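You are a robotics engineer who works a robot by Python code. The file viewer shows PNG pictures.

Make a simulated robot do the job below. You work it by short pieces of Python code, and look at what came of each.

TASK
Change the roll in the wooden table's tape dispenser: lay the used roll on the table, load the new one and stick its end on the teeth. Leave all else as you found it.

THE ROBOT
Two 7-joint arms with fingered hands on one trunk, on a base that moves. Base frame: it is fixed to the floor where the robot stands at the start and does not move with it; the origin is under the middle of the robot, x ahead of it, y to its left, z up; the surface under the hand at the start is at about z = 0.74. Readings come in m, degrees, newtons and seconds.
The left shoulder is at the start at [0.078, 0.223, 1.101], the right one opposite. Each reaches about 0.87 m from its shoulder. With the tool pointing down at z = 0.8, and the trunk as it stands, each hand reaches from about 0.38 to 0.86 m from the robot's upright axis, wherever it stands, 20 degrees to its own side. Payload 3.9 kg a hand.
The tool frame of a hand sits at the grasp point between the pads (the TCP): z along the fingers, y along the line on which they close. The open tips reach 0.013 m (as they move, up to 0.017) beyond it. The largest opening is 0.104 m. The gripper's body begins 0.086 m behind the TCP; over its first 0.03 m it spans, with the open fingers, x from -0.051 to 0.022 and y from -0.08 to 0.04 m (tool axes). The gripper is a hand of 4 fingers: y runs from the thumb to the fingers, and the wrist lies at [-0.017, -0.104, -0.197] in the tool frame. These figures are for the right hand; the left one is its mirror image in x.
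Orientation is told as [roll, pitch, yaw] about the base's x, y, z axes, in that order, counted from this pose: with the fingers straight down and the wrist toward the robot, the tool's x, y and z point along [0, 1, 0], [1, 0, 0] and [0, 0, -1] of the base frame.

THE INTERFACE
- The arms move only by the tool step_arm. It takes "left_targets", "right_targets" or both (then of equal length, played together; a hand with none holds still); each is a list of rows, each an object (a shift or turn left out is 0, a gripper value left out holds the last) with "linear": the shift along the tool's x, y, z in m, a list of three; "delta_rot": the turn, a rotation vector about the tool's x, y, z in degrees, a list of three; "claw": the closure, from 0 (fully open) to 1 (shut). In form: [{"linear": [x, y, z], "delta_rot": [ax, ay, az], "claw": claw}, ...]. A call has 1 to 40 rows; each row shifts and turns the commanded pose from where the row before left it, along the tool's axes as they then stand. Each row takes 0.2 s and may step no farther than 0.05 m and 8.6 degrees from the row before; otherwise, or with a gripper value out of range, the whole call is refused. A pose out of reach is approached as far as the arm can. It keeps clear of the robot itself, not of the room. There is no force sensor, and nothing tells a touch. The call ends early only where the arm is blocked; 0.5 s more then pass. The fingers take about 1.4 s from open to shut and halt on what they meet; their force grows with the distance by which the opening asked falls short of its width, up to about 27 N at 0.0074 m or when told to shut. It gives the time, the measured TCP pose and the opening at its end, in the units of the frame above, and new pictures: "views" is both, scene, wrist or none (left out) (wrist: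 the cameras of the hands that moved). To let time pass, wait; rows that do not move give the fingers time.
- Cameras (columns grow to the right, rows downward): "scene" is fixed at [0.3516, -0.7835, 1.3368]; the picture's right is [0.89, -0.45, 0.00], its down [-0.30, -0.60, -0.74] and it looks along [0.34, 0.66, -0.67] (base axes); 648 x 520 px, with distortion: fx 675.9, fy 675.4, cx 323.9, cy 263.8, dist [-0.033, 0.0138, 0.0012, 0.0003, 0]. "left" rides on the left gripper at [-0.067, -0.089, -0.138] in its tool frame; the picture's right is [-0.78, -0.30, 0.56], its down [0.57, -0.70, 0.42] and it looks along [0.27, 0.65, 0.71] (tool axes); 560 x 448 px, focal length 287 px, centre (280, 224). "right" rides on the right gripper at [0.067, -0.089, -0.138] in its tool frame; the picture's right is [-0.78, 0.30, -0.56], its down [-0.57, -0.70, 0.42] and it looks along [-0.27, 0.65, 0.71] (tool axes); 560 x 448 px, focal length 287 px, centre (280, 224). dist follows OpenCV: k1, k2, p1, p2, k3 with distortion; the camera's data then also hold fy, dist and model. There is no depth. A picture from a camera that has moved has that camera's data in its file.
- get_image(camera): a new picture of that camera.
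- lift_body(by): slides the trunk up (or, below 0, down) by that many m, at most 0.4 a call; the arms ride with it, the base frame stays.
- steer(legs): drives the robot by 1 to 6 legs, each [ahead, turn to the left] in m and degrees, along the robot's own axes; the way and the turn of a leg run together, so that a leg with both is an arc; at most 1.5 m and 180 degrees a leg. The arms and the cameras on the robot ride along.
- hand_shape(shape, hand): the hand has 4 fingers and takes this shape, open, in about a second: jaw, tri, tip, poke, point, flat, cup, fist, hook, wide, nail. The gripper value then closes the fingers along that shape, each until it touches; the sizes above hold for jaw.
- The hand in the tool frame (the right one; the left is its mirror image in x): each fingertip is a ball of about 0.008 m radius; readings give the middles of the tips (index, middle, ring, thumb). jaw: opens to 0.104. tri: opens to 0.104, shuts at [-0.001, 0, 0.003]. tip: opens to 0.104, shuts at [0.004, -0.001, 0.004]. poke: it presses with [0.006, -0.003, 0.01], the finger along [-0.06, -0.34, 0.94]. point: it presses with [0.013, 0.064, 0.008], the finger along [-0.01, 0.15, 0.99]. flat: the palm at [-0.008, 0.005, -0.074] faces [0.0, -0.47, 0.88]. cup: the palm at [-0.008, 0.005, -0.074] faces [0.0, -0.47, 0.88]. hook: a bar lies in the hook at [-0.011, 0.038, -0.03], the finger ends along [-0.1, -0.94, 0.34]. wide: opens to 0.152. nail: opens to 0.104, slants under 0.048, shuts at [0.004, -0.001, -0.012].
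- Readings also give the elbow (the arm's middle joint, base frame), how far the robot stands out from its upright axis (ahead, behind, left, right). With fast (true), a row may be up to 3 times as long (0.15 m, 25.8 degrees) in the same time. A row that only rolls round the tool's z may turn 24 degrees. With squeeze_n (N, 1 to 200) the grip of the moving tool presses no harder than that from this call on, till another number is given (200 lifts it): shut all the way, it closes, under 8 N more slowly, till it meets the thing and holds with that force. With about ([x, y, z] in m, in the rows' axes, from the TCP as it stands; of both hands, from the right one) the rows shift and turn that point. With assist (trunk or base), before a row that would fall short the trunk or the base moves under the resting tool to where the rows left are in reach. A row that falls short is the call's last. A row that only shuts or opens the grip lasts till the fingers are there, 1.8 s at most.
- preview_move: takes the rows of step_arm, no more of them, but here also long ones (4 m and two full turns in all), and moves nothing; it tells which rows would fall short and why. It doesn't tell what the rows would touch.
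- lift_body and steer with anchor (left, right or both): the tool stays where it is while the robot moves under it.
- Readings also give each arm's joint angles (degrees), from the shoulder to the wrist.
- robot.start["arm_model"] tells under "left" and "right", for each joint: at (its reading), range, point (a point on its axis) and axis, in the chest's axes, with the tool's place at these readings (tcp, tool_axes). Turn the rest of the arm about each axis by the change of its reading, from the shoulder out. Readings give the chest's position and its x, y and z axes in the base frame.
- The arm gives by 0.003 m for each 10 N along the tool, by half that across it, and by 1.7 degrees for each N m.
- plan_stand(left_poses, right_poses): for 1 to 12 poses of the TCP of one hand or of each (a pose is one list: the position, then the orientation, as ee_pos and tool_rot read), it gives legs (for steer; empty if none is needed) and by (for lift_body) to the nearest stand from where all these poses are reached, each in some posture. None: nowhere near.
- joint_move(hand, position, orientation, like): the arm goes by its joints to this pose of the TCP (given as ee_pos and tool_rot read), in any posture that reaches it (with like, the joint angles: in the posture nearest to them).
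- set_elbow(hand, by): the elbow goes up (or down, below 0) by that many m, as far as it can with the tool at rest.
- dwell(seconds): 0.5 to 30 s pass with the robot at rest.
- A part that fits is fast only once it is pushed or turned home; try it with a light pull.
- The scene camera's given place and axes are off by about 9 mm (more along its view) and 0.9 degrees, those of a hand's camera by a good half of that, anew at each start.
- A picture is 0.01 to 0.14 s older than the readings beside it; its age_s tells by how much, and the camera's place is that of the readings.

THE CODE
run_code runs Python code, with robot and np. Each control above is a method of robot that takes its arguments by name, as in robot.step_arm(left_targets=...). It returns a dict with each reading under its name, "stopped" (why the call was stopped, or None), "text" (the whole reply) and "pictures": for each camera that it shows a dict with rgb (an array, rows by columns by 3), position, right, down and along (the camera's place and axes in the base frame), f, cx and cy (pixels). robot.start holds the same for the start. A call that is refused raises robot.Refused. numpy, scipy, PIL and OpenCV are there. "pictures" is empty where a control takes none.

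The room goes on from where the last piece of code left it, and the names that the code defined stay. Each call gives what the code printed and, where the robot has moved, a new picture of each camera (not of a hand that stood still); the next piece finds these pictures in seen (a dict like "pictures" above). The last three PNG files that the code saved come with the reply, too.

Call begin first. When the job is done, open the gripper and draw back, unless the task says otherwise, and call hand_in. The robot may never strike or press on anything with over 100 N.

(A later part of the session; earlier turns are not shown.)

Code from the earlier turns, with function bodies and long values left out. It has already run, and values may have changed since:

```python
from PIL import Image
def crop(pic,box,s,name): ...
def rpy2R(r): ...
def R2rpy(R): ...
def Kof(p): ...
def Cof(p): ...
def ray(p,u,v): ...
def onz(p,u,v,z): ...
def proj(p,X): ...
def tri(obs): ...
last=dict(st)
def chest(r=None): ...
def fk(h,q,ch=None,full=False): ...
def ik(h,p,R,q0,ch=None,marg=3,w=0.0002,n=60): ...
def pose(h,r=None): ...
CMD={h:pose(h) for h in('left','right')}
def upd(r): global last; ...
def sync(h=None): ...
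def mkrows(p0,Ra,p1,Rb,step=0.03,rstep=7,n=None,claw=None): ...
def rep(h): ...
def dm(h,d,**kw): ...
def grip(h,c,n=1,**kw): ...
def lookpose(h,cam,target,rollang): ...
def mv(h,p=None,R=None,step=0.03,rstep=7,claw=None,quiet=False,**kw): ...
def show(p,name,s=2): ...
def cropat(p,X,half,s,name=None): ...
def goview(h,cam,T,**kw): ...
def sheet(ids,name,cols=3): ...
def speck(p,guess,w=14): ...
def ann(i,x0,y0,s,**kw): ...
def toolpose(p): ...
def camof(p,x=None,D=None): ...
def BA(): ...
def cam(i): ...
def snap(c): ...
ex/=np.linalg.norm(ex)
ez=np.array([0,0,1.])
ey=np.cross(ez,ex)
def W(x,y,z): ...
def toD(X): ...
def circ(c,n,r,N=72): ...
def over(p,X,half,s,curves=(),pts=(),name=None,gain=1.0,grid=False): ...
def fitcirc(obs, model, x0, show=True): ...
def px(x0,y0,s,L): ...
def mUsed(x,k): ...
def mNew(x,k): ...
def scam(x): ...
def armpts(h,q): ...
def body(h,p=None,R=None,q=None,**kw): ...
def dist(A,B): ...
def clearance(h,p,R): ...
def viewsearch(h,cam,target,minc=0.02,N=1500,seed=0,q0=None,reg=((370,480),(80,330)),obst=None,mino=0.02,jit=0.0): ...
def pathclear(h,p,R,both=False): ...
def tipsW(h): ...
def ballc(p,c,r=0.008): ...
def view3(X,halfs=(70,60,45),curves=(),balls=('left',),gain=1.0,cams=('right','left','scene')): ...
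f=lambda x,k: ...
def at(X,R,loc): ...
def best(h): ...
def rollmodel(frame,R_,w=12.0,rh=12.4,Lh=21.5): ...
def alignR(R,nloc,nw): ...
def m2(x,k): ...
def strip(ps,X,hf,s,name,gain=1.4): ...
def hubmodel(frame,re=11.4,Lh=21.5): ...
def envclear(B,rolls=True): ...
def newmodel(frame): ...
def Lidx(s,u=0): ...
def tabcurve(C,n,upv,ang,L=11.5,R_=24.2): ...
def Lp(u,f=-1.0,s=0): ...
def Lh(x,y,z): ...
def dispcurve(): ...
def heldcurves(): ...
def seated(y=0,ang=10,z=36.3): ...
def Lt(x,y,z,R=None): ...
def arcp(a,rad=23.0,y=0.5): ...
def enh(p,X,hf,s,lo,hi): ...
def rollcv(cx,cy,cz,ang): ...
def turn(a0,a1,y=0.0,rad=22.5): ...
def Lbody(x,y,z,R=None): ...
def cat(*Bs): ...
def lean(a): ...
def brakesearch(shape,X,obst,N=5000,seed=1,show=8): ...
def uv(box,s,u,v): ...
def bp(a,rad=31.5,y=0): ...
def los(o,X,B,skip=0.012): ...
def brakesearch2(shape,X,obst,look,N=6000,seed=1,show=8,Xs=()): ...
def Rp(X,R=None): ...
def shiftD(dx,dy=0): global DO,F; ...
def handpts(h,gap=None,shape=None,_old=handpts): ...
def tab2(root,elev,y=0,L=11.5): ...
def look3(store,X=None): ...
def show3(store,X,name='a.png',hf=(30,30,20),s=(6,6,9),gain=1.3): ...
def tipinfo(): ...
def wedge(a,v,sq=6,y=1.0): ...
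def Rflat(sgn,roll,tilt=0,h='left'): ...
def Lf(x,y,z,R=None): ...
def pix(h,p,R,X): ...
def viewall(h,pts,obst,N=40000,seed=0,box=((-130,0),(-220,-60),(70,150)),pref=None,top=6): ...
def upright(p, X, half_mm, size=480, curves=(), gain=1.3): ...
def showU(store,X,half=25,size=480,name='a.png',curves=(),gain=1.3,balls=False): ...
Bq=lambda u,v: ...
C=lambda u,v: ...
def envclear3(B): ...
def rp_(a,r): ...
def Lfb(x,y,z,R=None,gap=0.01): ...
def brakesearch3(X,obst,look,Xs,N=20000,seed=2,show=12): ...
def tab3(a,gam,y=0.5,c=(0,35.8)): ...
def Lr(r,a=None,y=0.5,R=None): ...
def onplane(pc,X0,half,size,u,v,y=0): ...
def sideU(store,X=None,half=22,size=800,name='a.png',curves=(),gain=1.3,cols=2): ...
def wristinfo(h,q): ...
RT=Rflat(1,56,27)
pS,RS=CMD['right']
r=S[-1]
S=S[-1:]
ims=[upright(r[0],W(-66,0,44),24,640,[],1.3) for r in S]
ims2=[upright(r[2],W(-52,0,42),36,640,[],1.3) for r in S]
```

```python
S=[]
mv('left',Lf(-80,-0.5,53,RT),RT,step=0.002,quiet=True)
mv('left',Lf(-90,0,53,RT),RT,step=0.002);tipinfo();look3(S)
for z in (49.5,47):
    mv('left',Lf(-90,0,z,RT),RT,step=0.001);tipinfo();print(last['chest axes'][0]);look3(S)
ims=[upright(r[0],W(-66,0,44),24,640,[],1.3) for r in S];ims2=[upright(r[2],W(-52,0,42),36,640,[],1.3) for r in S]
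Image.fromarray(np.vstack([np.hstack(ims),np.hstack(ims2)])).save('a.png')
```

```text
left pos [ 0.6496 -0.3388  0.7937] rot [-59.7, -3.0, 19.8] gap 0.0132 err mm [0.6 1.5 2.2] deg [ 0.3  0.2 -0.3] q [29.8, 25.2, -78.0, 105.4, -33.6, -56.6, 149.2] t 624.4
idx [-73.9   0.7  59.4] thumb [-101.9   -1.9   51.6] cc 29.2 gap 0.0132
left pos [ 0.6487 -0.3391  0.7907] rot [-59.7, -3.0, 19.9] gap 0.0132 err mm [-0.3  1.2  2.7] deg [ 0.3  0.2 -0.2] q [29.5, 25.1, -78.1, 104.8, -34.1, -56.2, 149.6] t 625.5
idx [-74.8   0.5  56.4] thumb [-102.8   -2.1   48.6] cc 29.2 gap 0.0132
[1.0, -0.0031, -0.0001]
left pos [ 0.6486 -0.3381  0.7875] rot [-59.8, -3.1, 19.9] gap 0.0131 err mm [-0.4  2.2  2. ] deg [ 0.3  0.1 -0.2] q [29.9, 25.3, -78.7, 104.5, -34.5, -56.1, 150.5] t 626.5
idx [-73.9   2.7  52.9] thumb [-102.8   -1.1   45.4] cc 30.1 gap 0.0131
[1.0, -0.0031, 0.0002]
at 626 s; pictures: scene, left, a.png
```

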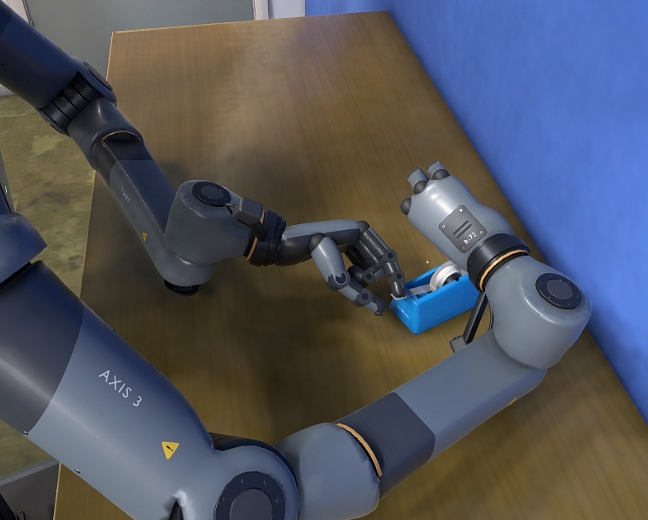

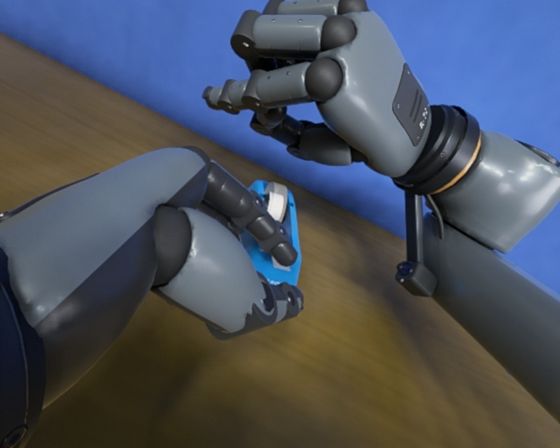

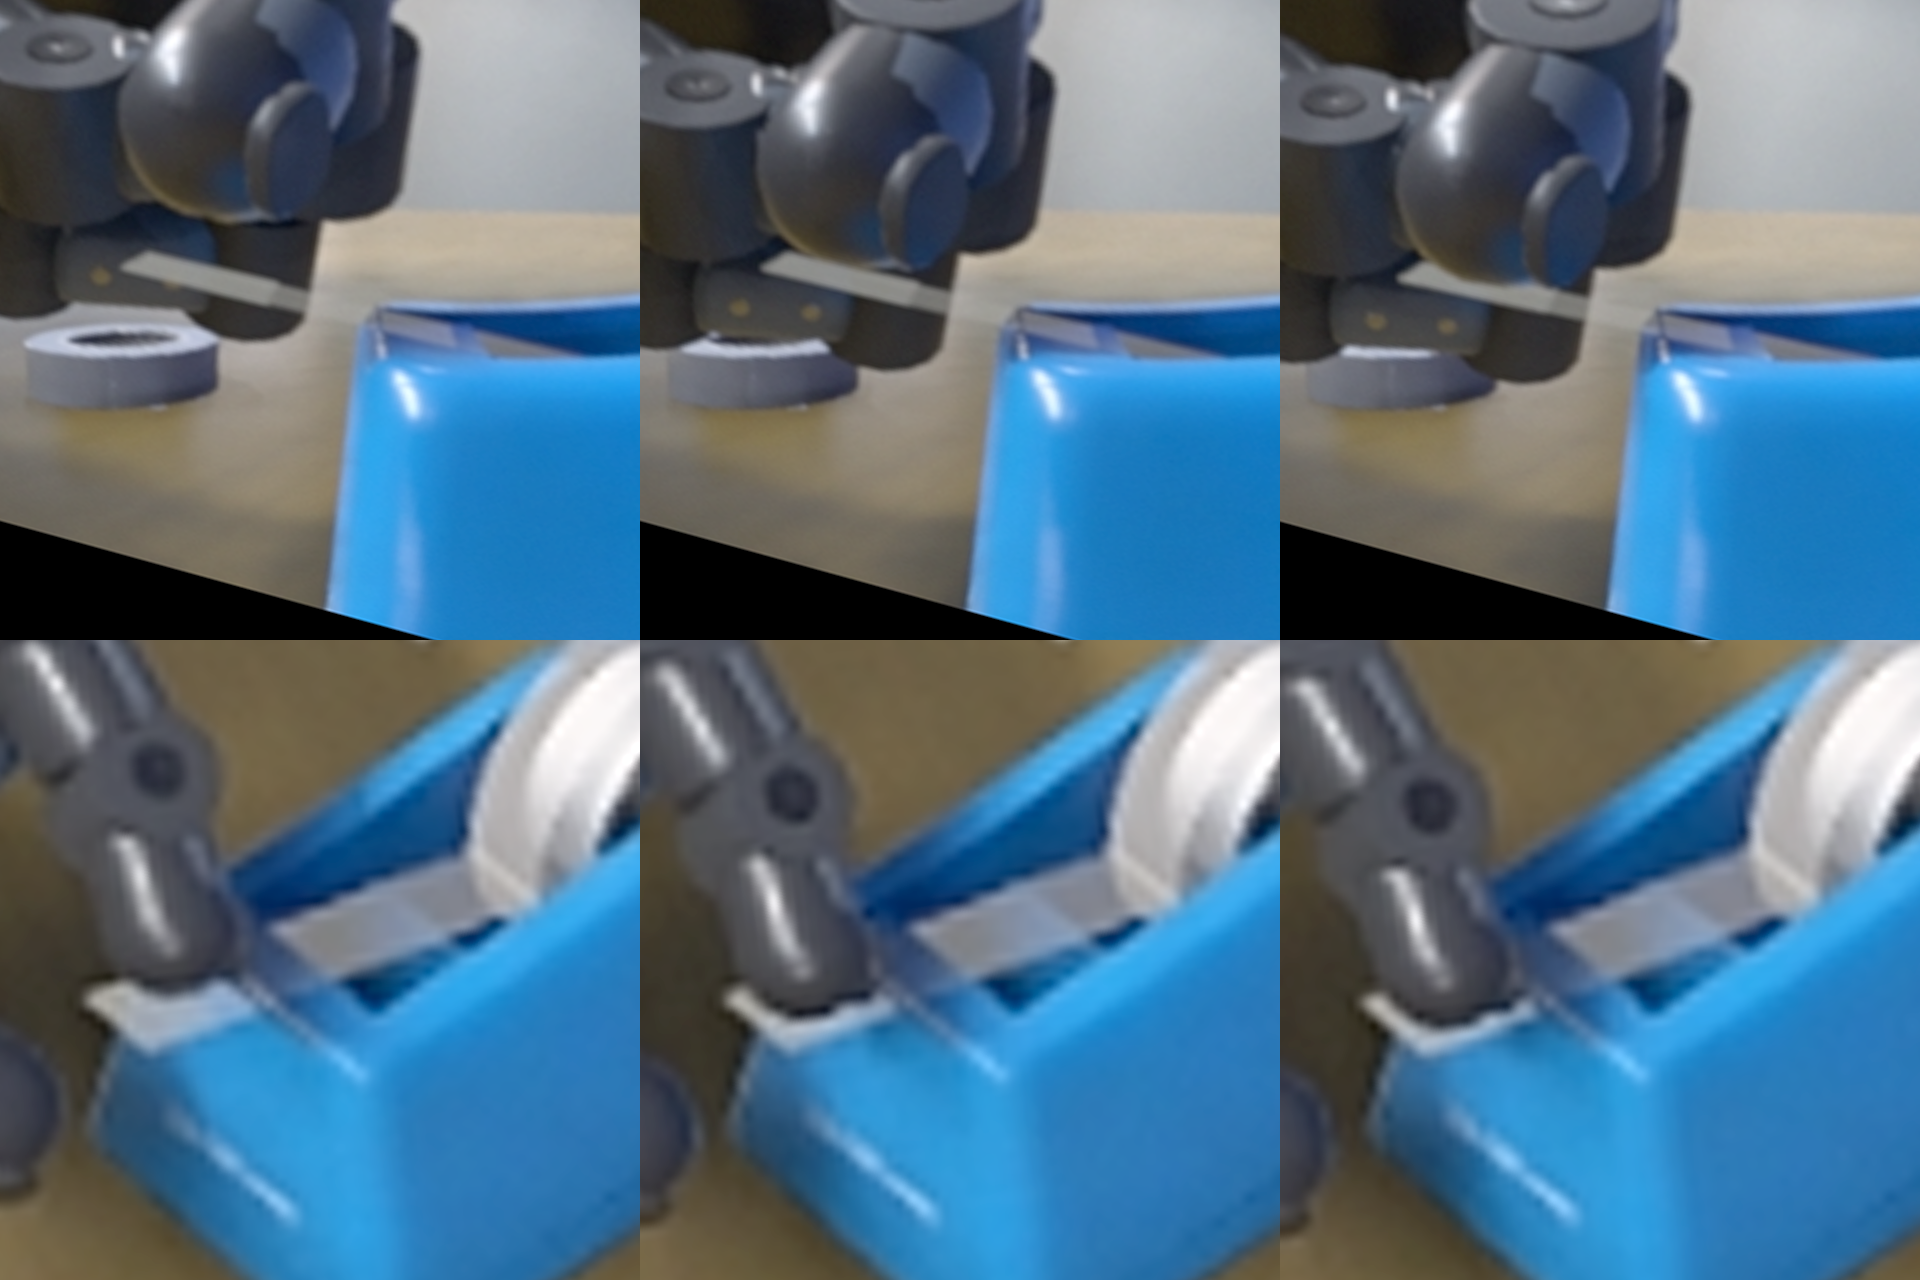

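```python
S=S[-1:]
mv('left',Lf(-90,0,45,RT),RT,step=0.001);tipinfo();print(last['chest axes'][0]);look3(S)
mv('left',Lf(-90,0,54,RT),RT,step=0.002);tipinfo();print(last['chest axes'][0]);look3(S)
ims=[upright(r[0],W(-66,0,44),24,640,[],1.3) for r in S];ims2=[upright(r[2],W(-42,0,42),40,640,[],1.3) for r in S]
Image.fromarray(np.vstack([np.hstack(ims),np.hstack(ims2)])).save('a.png')
```

```text
left pos [ 0.6486 -0.338   0.7874] rot [-59.9, -3.2, 19.8] gap 0.013 err mm [-0.4  2.3  3.9] deg [ 0.2 -0.  -0.4] q [29.8, 25.4, -78.6, 104.4, -34.8, -55.8, 150.7] t 627.0
idx [-73.9   2.8  52.9] thumb [-102.8   -1.    45.3] cc 30.1 gap 0.013
[1.0, -0.0031, 0.0004]
left pos [ 0.6488 -0.3391  0.7937] rot [-59.7, -3.0, 19.8] gap 0.0152 err mm [-0.2  1.2  1.2] deg [ 0.3  0.2 -0.3] q [29.9, 25.4, -78.2, 105.5, -33.5, -56.7, 149.4] t 628.2
idx [-74.8   1.2  59.3] thumb [-102.7   -2.1   51.6] cc 29.2 gap 0.0152
[1.0, -0.0031, -0.0002]
at 628 s; pictures: scene, left, a.png
```

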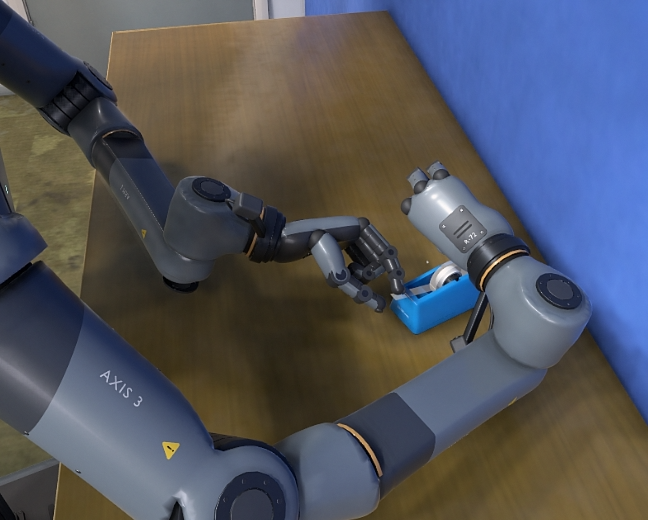

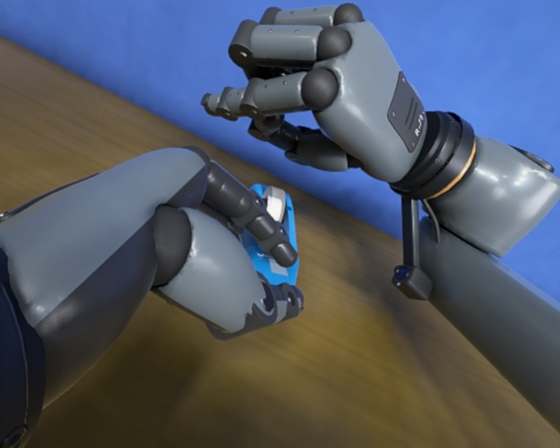

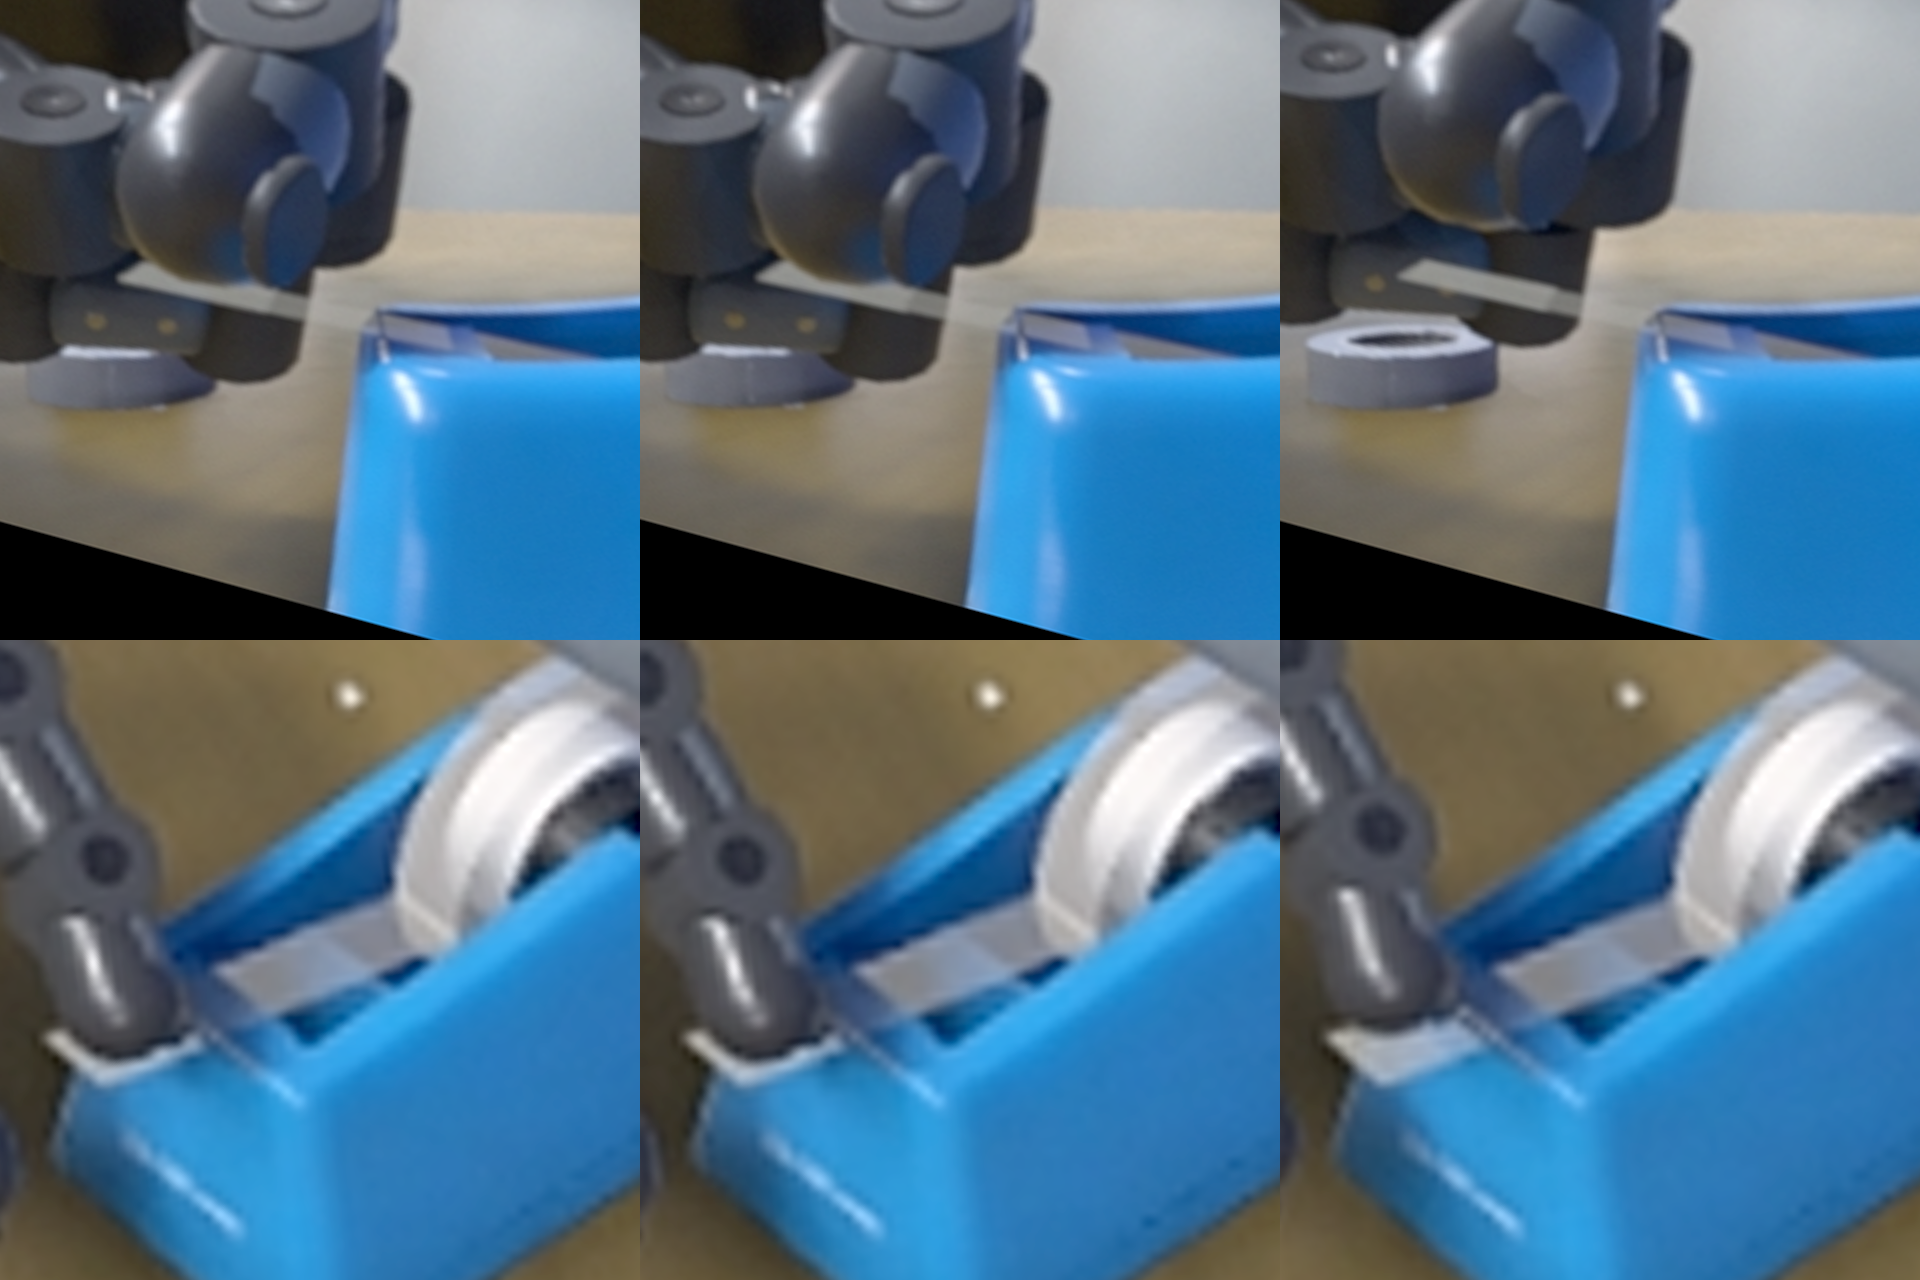

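```python
S=[]
mv('left',Lf(-110,0,55,RT),RT,step=0.004);tipinfo()
for z in (50,47,45):
    mv('left',Lf(-110,0,z,RT),RT,step=0.0015);print(last['chest axes'][0])
tipinfo();look3(S)
mv('left',Lf(-110,0,56,RT),RT,step=0.003);print(last['chest axes'][0])
ims=[upright(r[0],W(-76,0,44),30,640,[],1.3) for r in S];ims2=[upright(r[2],W(-42,0,42),40,640,[],1.3) for r in S]
Image.fromarray(np.hstack(ims+ims2)).save('a.png')
```

```text
left pos [ 0.6285 -0.3408  0.795 ] rot [-59.7, -3.0, 19.9] gap 0.0157 err mm [-0.6  1.2  1.5] deg [ 0.3  0.2 -0.2] q [28.9, 25.4, -79.9, 107.8, -35.1, -59.3, 149.4] t 629.7
idx [-95.2   1.3  60.6] thumb [-123.1   -2.1   52.9] cc 29.2 gap 0.0157
left pos [ 0.629  -0.3402  0.7903] rot [-59.7, -3.0, 19.8] gap 0.0157 err mm [-0.1  1.8  1.8] deg [ 0.3  0.2 -0.3] q [28.5, 25.2, -80.0, 107.0, -35.8, -58.6, 150.0] t 630.9
[1.0, -0.0031, -0.0002]
left pos [ 0.6281 -0.3403  0.7862] rot [-59.7, -3.0, 19.8] gap 0.0157 err mm [-1.   1.7  0.7] deg [ 0.3  0.2 -0.3] q [28.3, 25.1, -80.0, 106.3, -36.2, -58.2, 150.3] t 631.6
[1.0, -0.0031, -0.0001]
left pos [ 0.628  -0.3403  0.7848] rot [-59.7, -3.0, 19.8] gap 0.0157 err mm [-1.1  1.7  1.3] deg [ 0.3  0.2 -0.3] q [28.1, 25.2, -80.1, 106.2, -36.5, -58.1, 150.5] t 632.4
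[1.0, -0.0031, -0.0001]
idx [-95.6   1.8  50.4] thumb [-123.6   -1.5   42.7] cc 29.2 gap 0.0157
left pos [ 0.6287 -0.3402  0.7964] rot [-59.7, -3.0, 19.9] gap 0.0157 err mm [-0.4  1.8  1.9] deg [ 0.3  0.2 -0.2] q [28.4, 25.2, -79.5, 107.9, -35.1, -59.1, 148.8] t 633.6
[1.0, -0.0031, -0.0001]
at 634 s; pictures: scene, left, a.png
```

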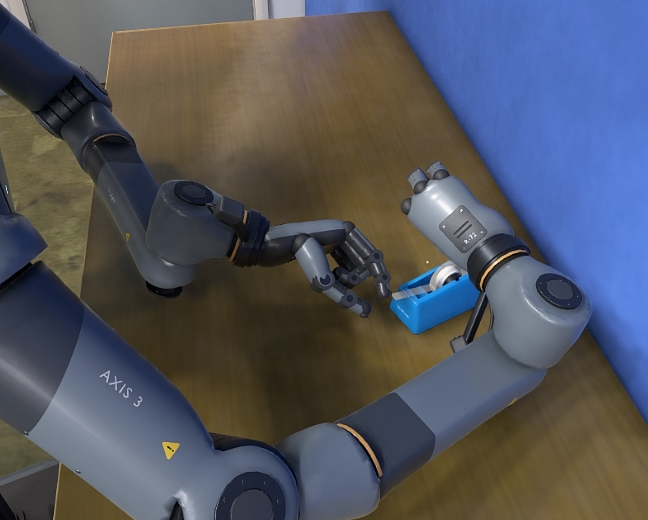

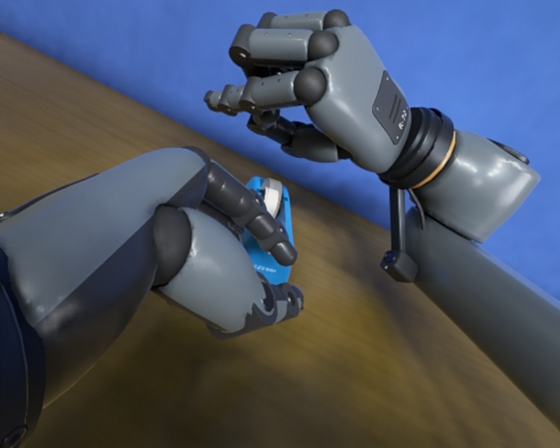

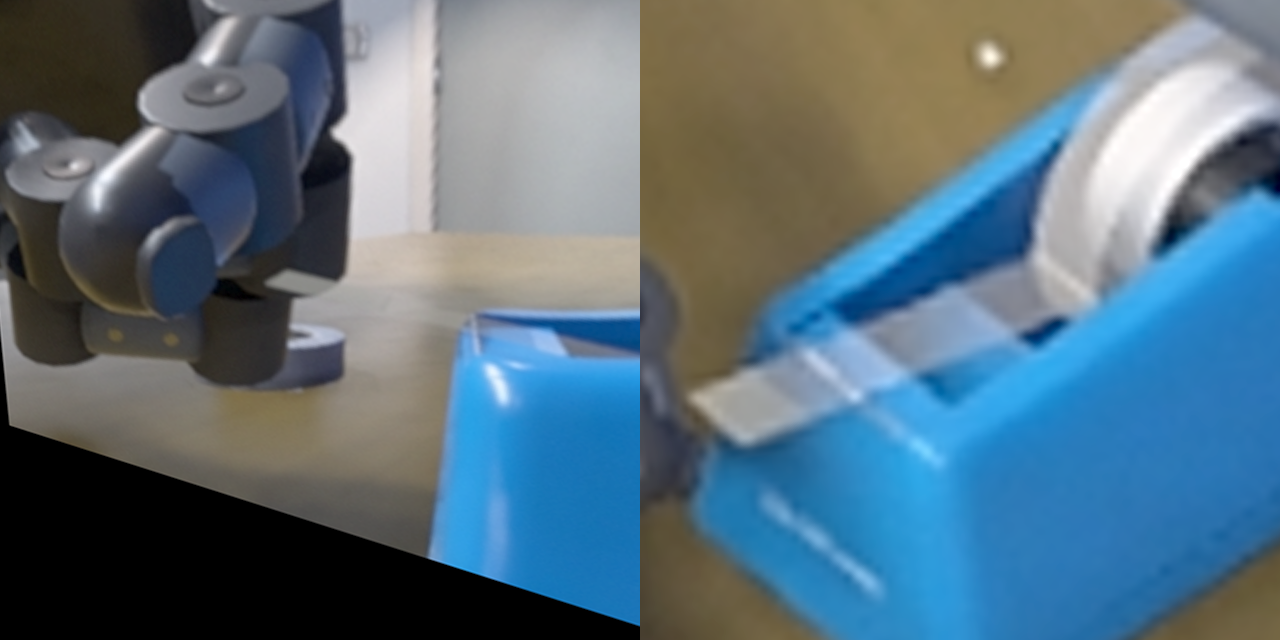

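```python
S=[]
mv('left',Lf(-110,0,66,RT),RT,step=0.004,quiet=True)
grip('left',0.72,2,squeeze_n=5);tipinfo()
t=tipsW('left');off=t[0]-pose('left')[0]
def Li(x,y,z): return W(x,y,z)-off
print('thumb rel',toD(t[3])-toD(t[0]),'mid',toD(t[1])-toD(t[0]),'ring',toD(t[2])-toD(t[0]))
print(pathclear('left',Li(-59,0,64),RT,True))
mv('left',Li(-59,0,64),RT,step=0.005);tipinfo();look3(S)
mv('left',Li(-59,0,55),RT,step=0.002);tipinfo();look3(S)
ims=[upright(r[0],W(-66,0,48),30,640,[],1.3) for r in S];ims2=[upright(r[2],W(-52,0,46),45,640,[],1.3) for r in S]
Image.fromarray(np.vstack([np.hstack(ims),np.hstack(ims2)])).save('a.png')
```

```text
left gap 0.0274 tips [[-0.0092, 0.0213, 0.0053], [0.011, -0.0037, -0.0457], [0.0306, -0.0066, -0.0543], [-0.0006, -0.0231, 0.0026]] None
idx [-86.4   1.6  73.1] thumb [-130.7   -3.3   64.7] cc 45.3 gap 0.0274
thumb rel [-44.3  -4.9  -8.4] mid [-38.5  45.9   7. ] ring [-45.1  62.   -5.7]
(np.float64(-0.0048), np.float64(0.0339))
left pos [ 0.6552 -0.3389  0.8001] rot [-59.7, -3.1, 19.9] gap 0.0274 err mm [-1.   1.1  2.5] deg [ 0.3  0.1 -0.2] q [31.1, 25.5, -77.8, 105.7, -32.0, -56.8, 148.9] t 637.1
idx [-60.    1.3  66.5] thumb [-104.2   -3.7   58.1] cc 45.3 gap 0.0274
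left pos [ 0.6562 -0.3383  0.7908] rot [-59.7, -3.1, 19.9] gap 0.0274 err mm [-0.   1.7  2.2] deg [ 0.3  0.1 -0.2] q [30.4, 25.3, -77.9, 104.4, -33.2, -55.7, 149.8] t 638.4
idx [-58.9   1.8  57.2] thumb [-103.1   -3.2   48.8] cc 45.3 gap 0.0274
at 638 s; pictures: scene, left, a.png
```

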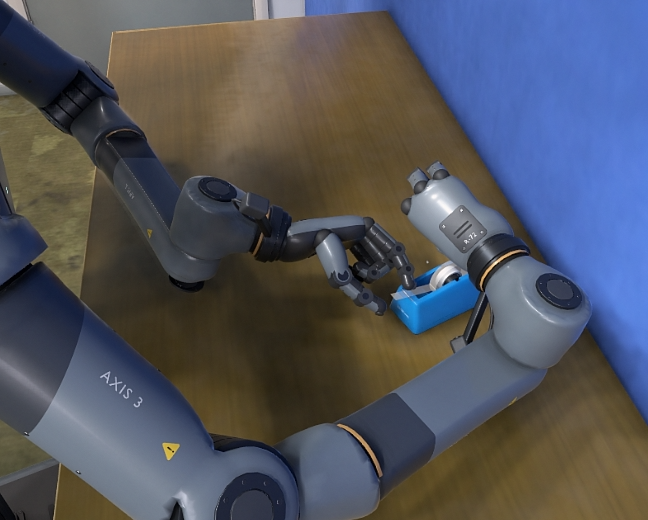

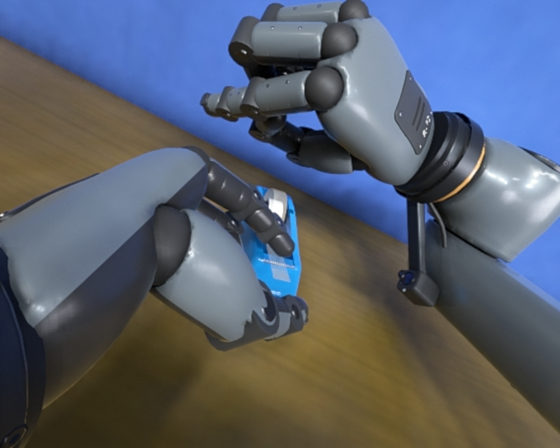

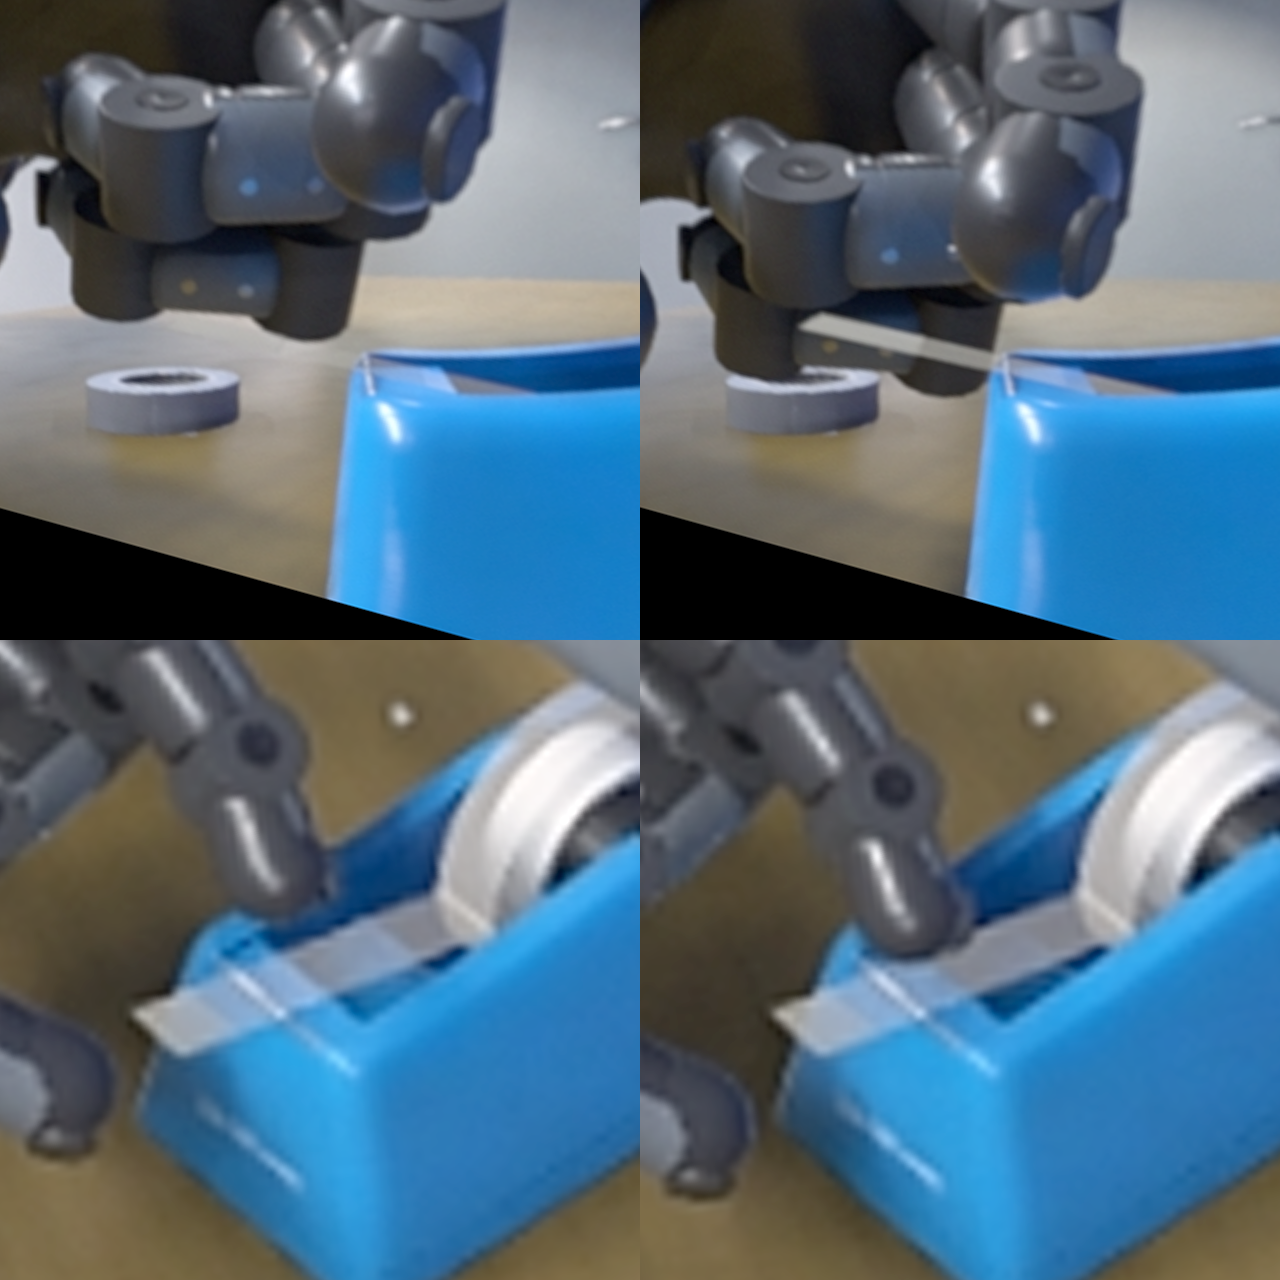

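```python
S=[]
for z in (49.5,47.5,46):
    mv('left',Li(-59.5,-0.5,z),RT,step=0.001);tipinfo();print(last['chest axes'][0])
    if pose('left')[0][2]-CMD['left'][0][2]>0.0036: break
upd(robot.dwell(seconds=1.0));look3(S)
mv('left',Li(-59.5,0,66),RT,step=0.003);look3(S)
ims=[upright(r[0],W(-66,0,46),24,640,[],1.3) for r in S];ims2=[upright(r[2],W(-52,0,46),45,640,[],1.3) for r in S]
Image.fromarray(np.vstack([np.hstack(ims),np.hstack(ims2)])).save('a.png')
```

```text
left pos [ 0.6534 -0.3396  0.7846] rot [-59.8, -2.9, 19.8] gap 0.0271 err mm [-2.4  1.   1.5] deg [ 0.2  0.3 -0.3] q [29.9, 25.0, -78.1, 103.4, -34.2, -55.2, 150.4] t 639.8
idx [-61.8   0.7  51. ] thumb [-106.1   -4.2   42.6] cc 45.3 gap 0.0271
[1.0, -0.0031, -0.0001]
left pos [ 0.6548 -0.3394  0.7835] rot [-59.8, -3.2, 19.8] gap 0.0317 err mm [-1.   1.2  2.4] deg [ 0.3 -0.  -0.3] q [29.8, 24.9, -78.1, 103.1, -34.6, -54.9, 150.7] t 640.5
idx [-59.9   2.6  50.2] thumb [-104.6   -4.1   41.4] cc 46.1 gap 0.0317
[1.0, -0.0031, 0.0002]
left pos [ 0.655  -0.3395  0.7831] rot [-59.9, -3.3, 19.8] gap 0.0317 err mm [-0.8  1.1  3.5] deg [ 0.2 -0.1 -0.4] q [29.7, 24.9, -78.1, 102.8, -34.9, -54.7, 150.9] t 641.1
idx [-59.8   1.4  50.1] thumb [-104.4   -4.2   41. ] cc 45.9 gap 0.0317
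[1.0, -0.0031, 0.0003]
left pos [ 0.6549 -0.3401  0.8022] rot [-59.7, -3.0, 19.8] gap 0.0285 err mm [-0.8 -0.   2.6] deg [ 0.3  0.2 -0.3] q [30.8, 25.5, -77.5, 106.1, -31.9, -56.9, 148.4] t 644.0
at 644 s; pictures: scene, left, a.png
```

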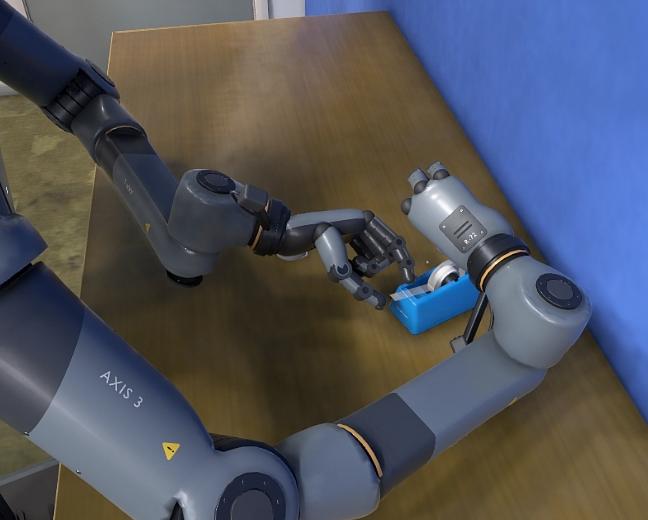

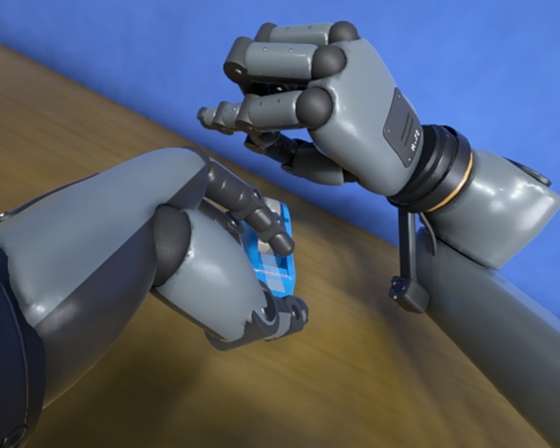

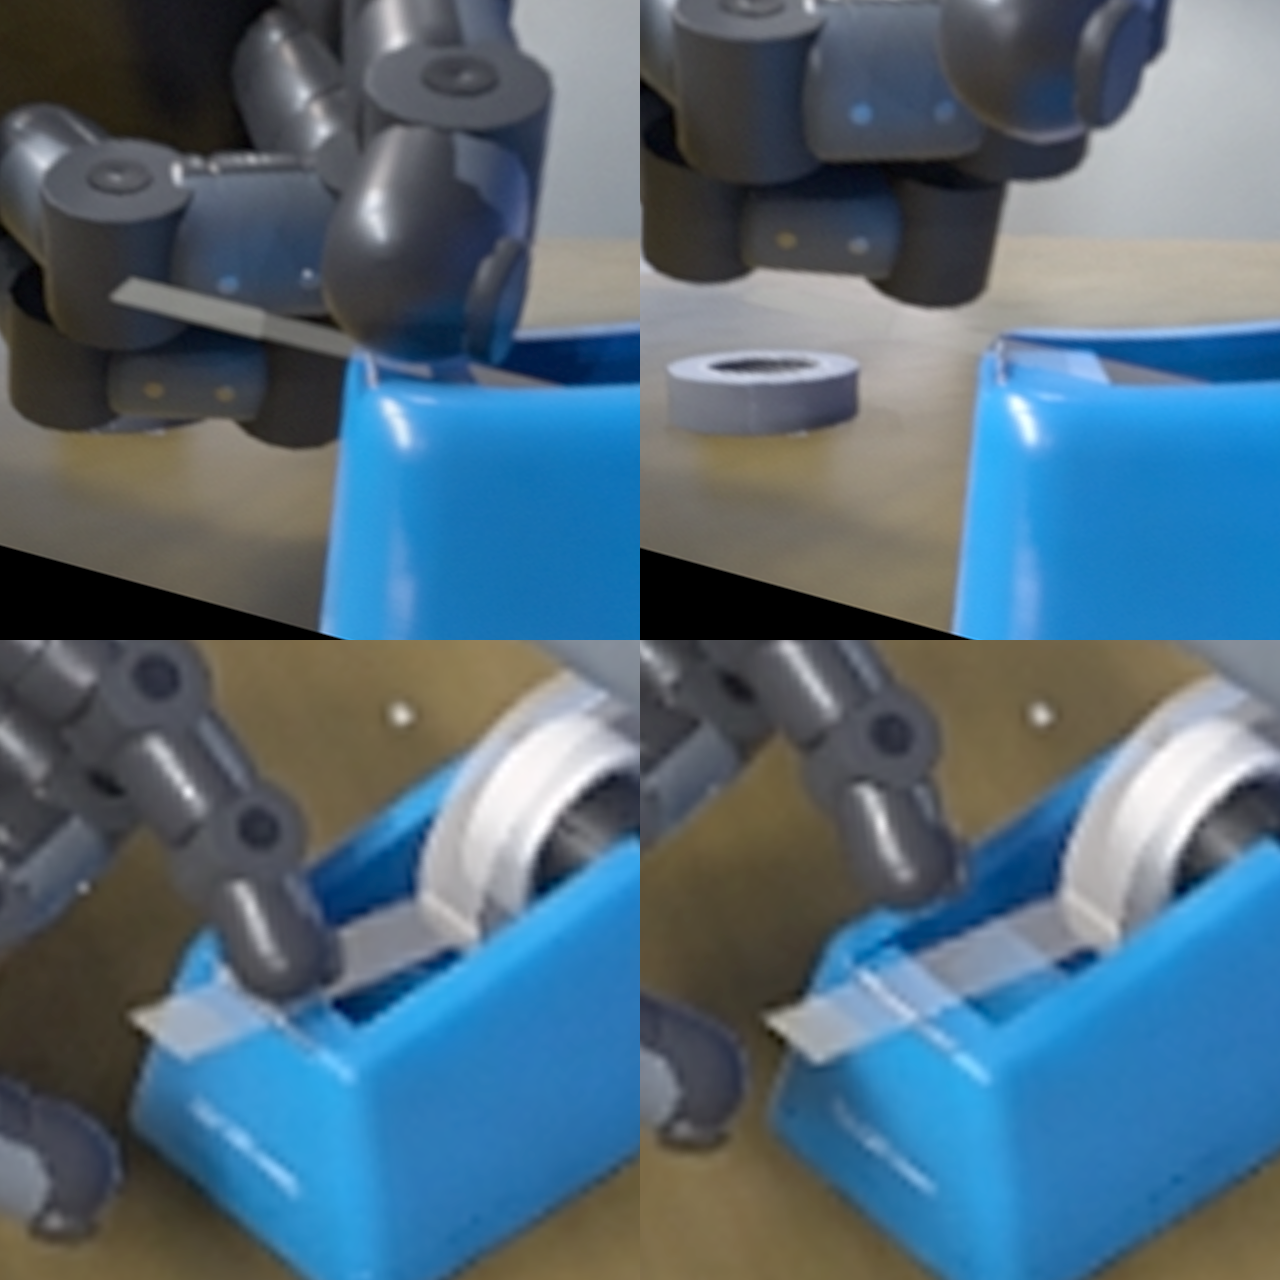

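```python
p,R=CMD['left']
mv('left',p-0.05*ex+0.01*ey+0.04*ez,R,step=0.01)
S=[];look3(S)
cv=rollcv(0,0.5,35.8,90)[:2]+[dispcurve()]
showU(S,W(-22,0,45),48,640,'a.png',curves=cv)
showU(S,W(-22,0,45),48,640,'b.png')
```

```text
left pos [ 0.6037 -0.3326  0.8402] rot [-59.6, -3.1, 19.9] gap 0.0285 err mm [-1.4  1.8  0.6] deg [ 0.4  0.2 -0.2] q [28.8, 27.1, -79.7, 118.0, -32.3, -66.3, 144.0] t 645.8
at 646 s; pictures: scene, left, a.png, b.png
```

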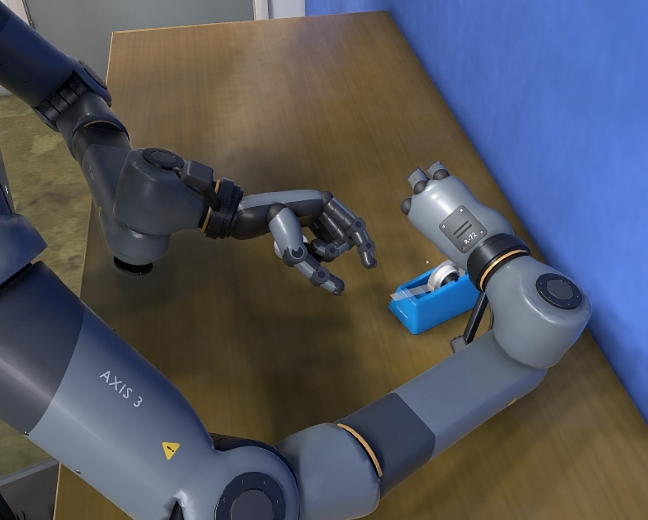

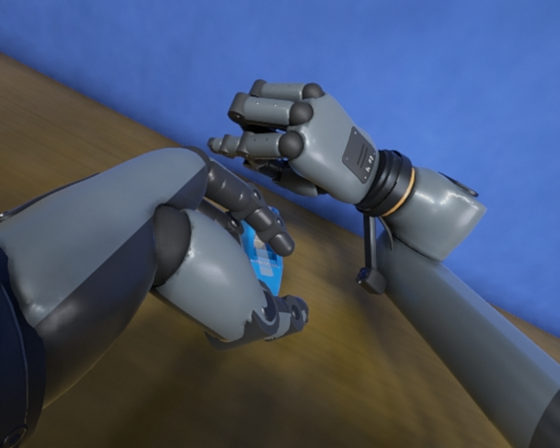

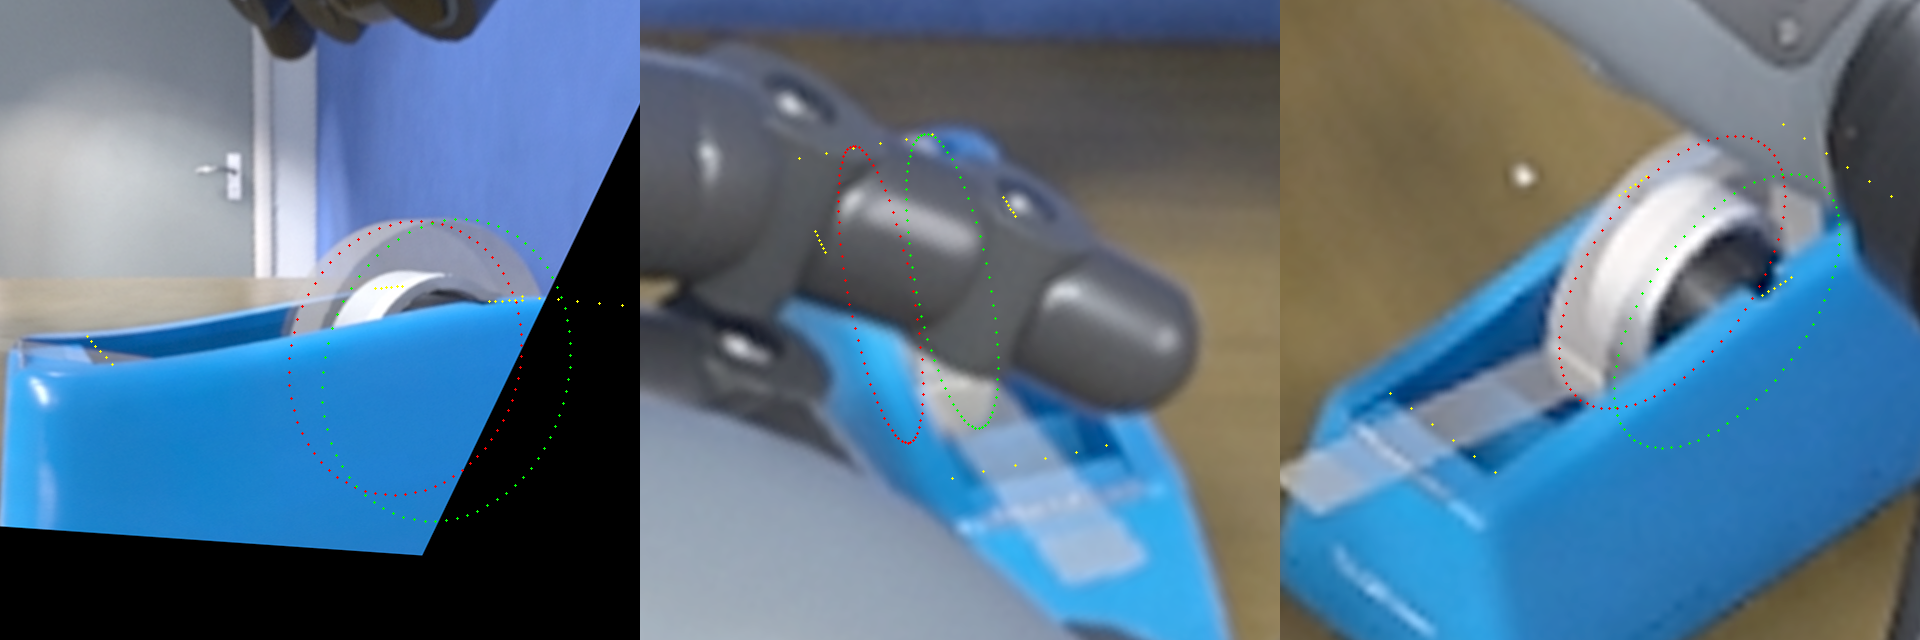

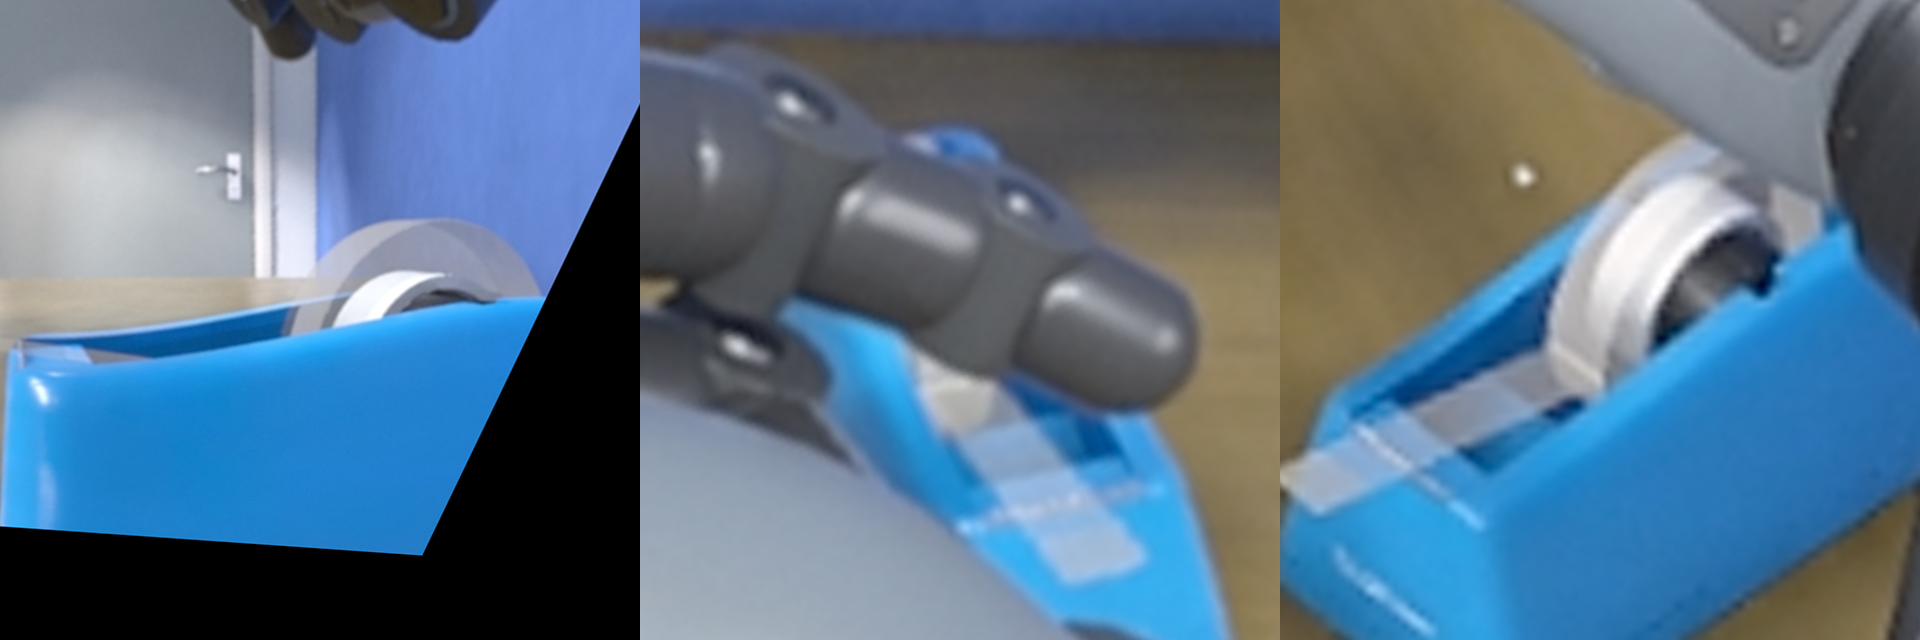

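```python
p,R=CMD['left']
mv('left',p+np.array([-0.04,0.10,0.08]),R,step=0.02)
mv('right',pS-0.09*ey+0.04*ez,RS,step=0.015)
V=viewsearch('right',W(-25,-8,150),W(-22,0,45),N=3000,jit=0.004,reg=((350,450),(150,330)),mino=0.04,minc=0.025,q0=[33.4, 76.1, -46.3, 79.9, -39.6, 60.6, 120])
if V:
    q,e=ik('right',*V,last['right_joint angles']);print(wristinfo('right',q),pathclear('right',V[0]+[0,0,0.04],V[1],True))
```

```text
STOPPED None ["left hand out of reach, approached as far as the arm can: row 7 (row 7: the arm would meet the robot's body; short by 0.005 m and 0.0 degrees)"]
left pos [ 0.567  -0.2365  0.9188] rot [-59.9, -2.7, 19.8] gap 0.0285 err mm [0. 0. 0.] deg [0. 0. 0.] q [10.7, 38.8, -67.0, 143.8, -29.7, -66.8, 125.4] t 647.8
right pos [ 0.7474 -0.3589  0.8888] rot [-62.4, -40.4, 135.1] gap 0.0 err mm [ 0.3  1.4 -2.7] deg [ 0.1  0.5 -0.2] q [24.0, 42.0, -20.8, 65.4, -35.4, 86.4, 37.8] t 649.6
none 0
at 650 s; pictures: scene, right, left
```

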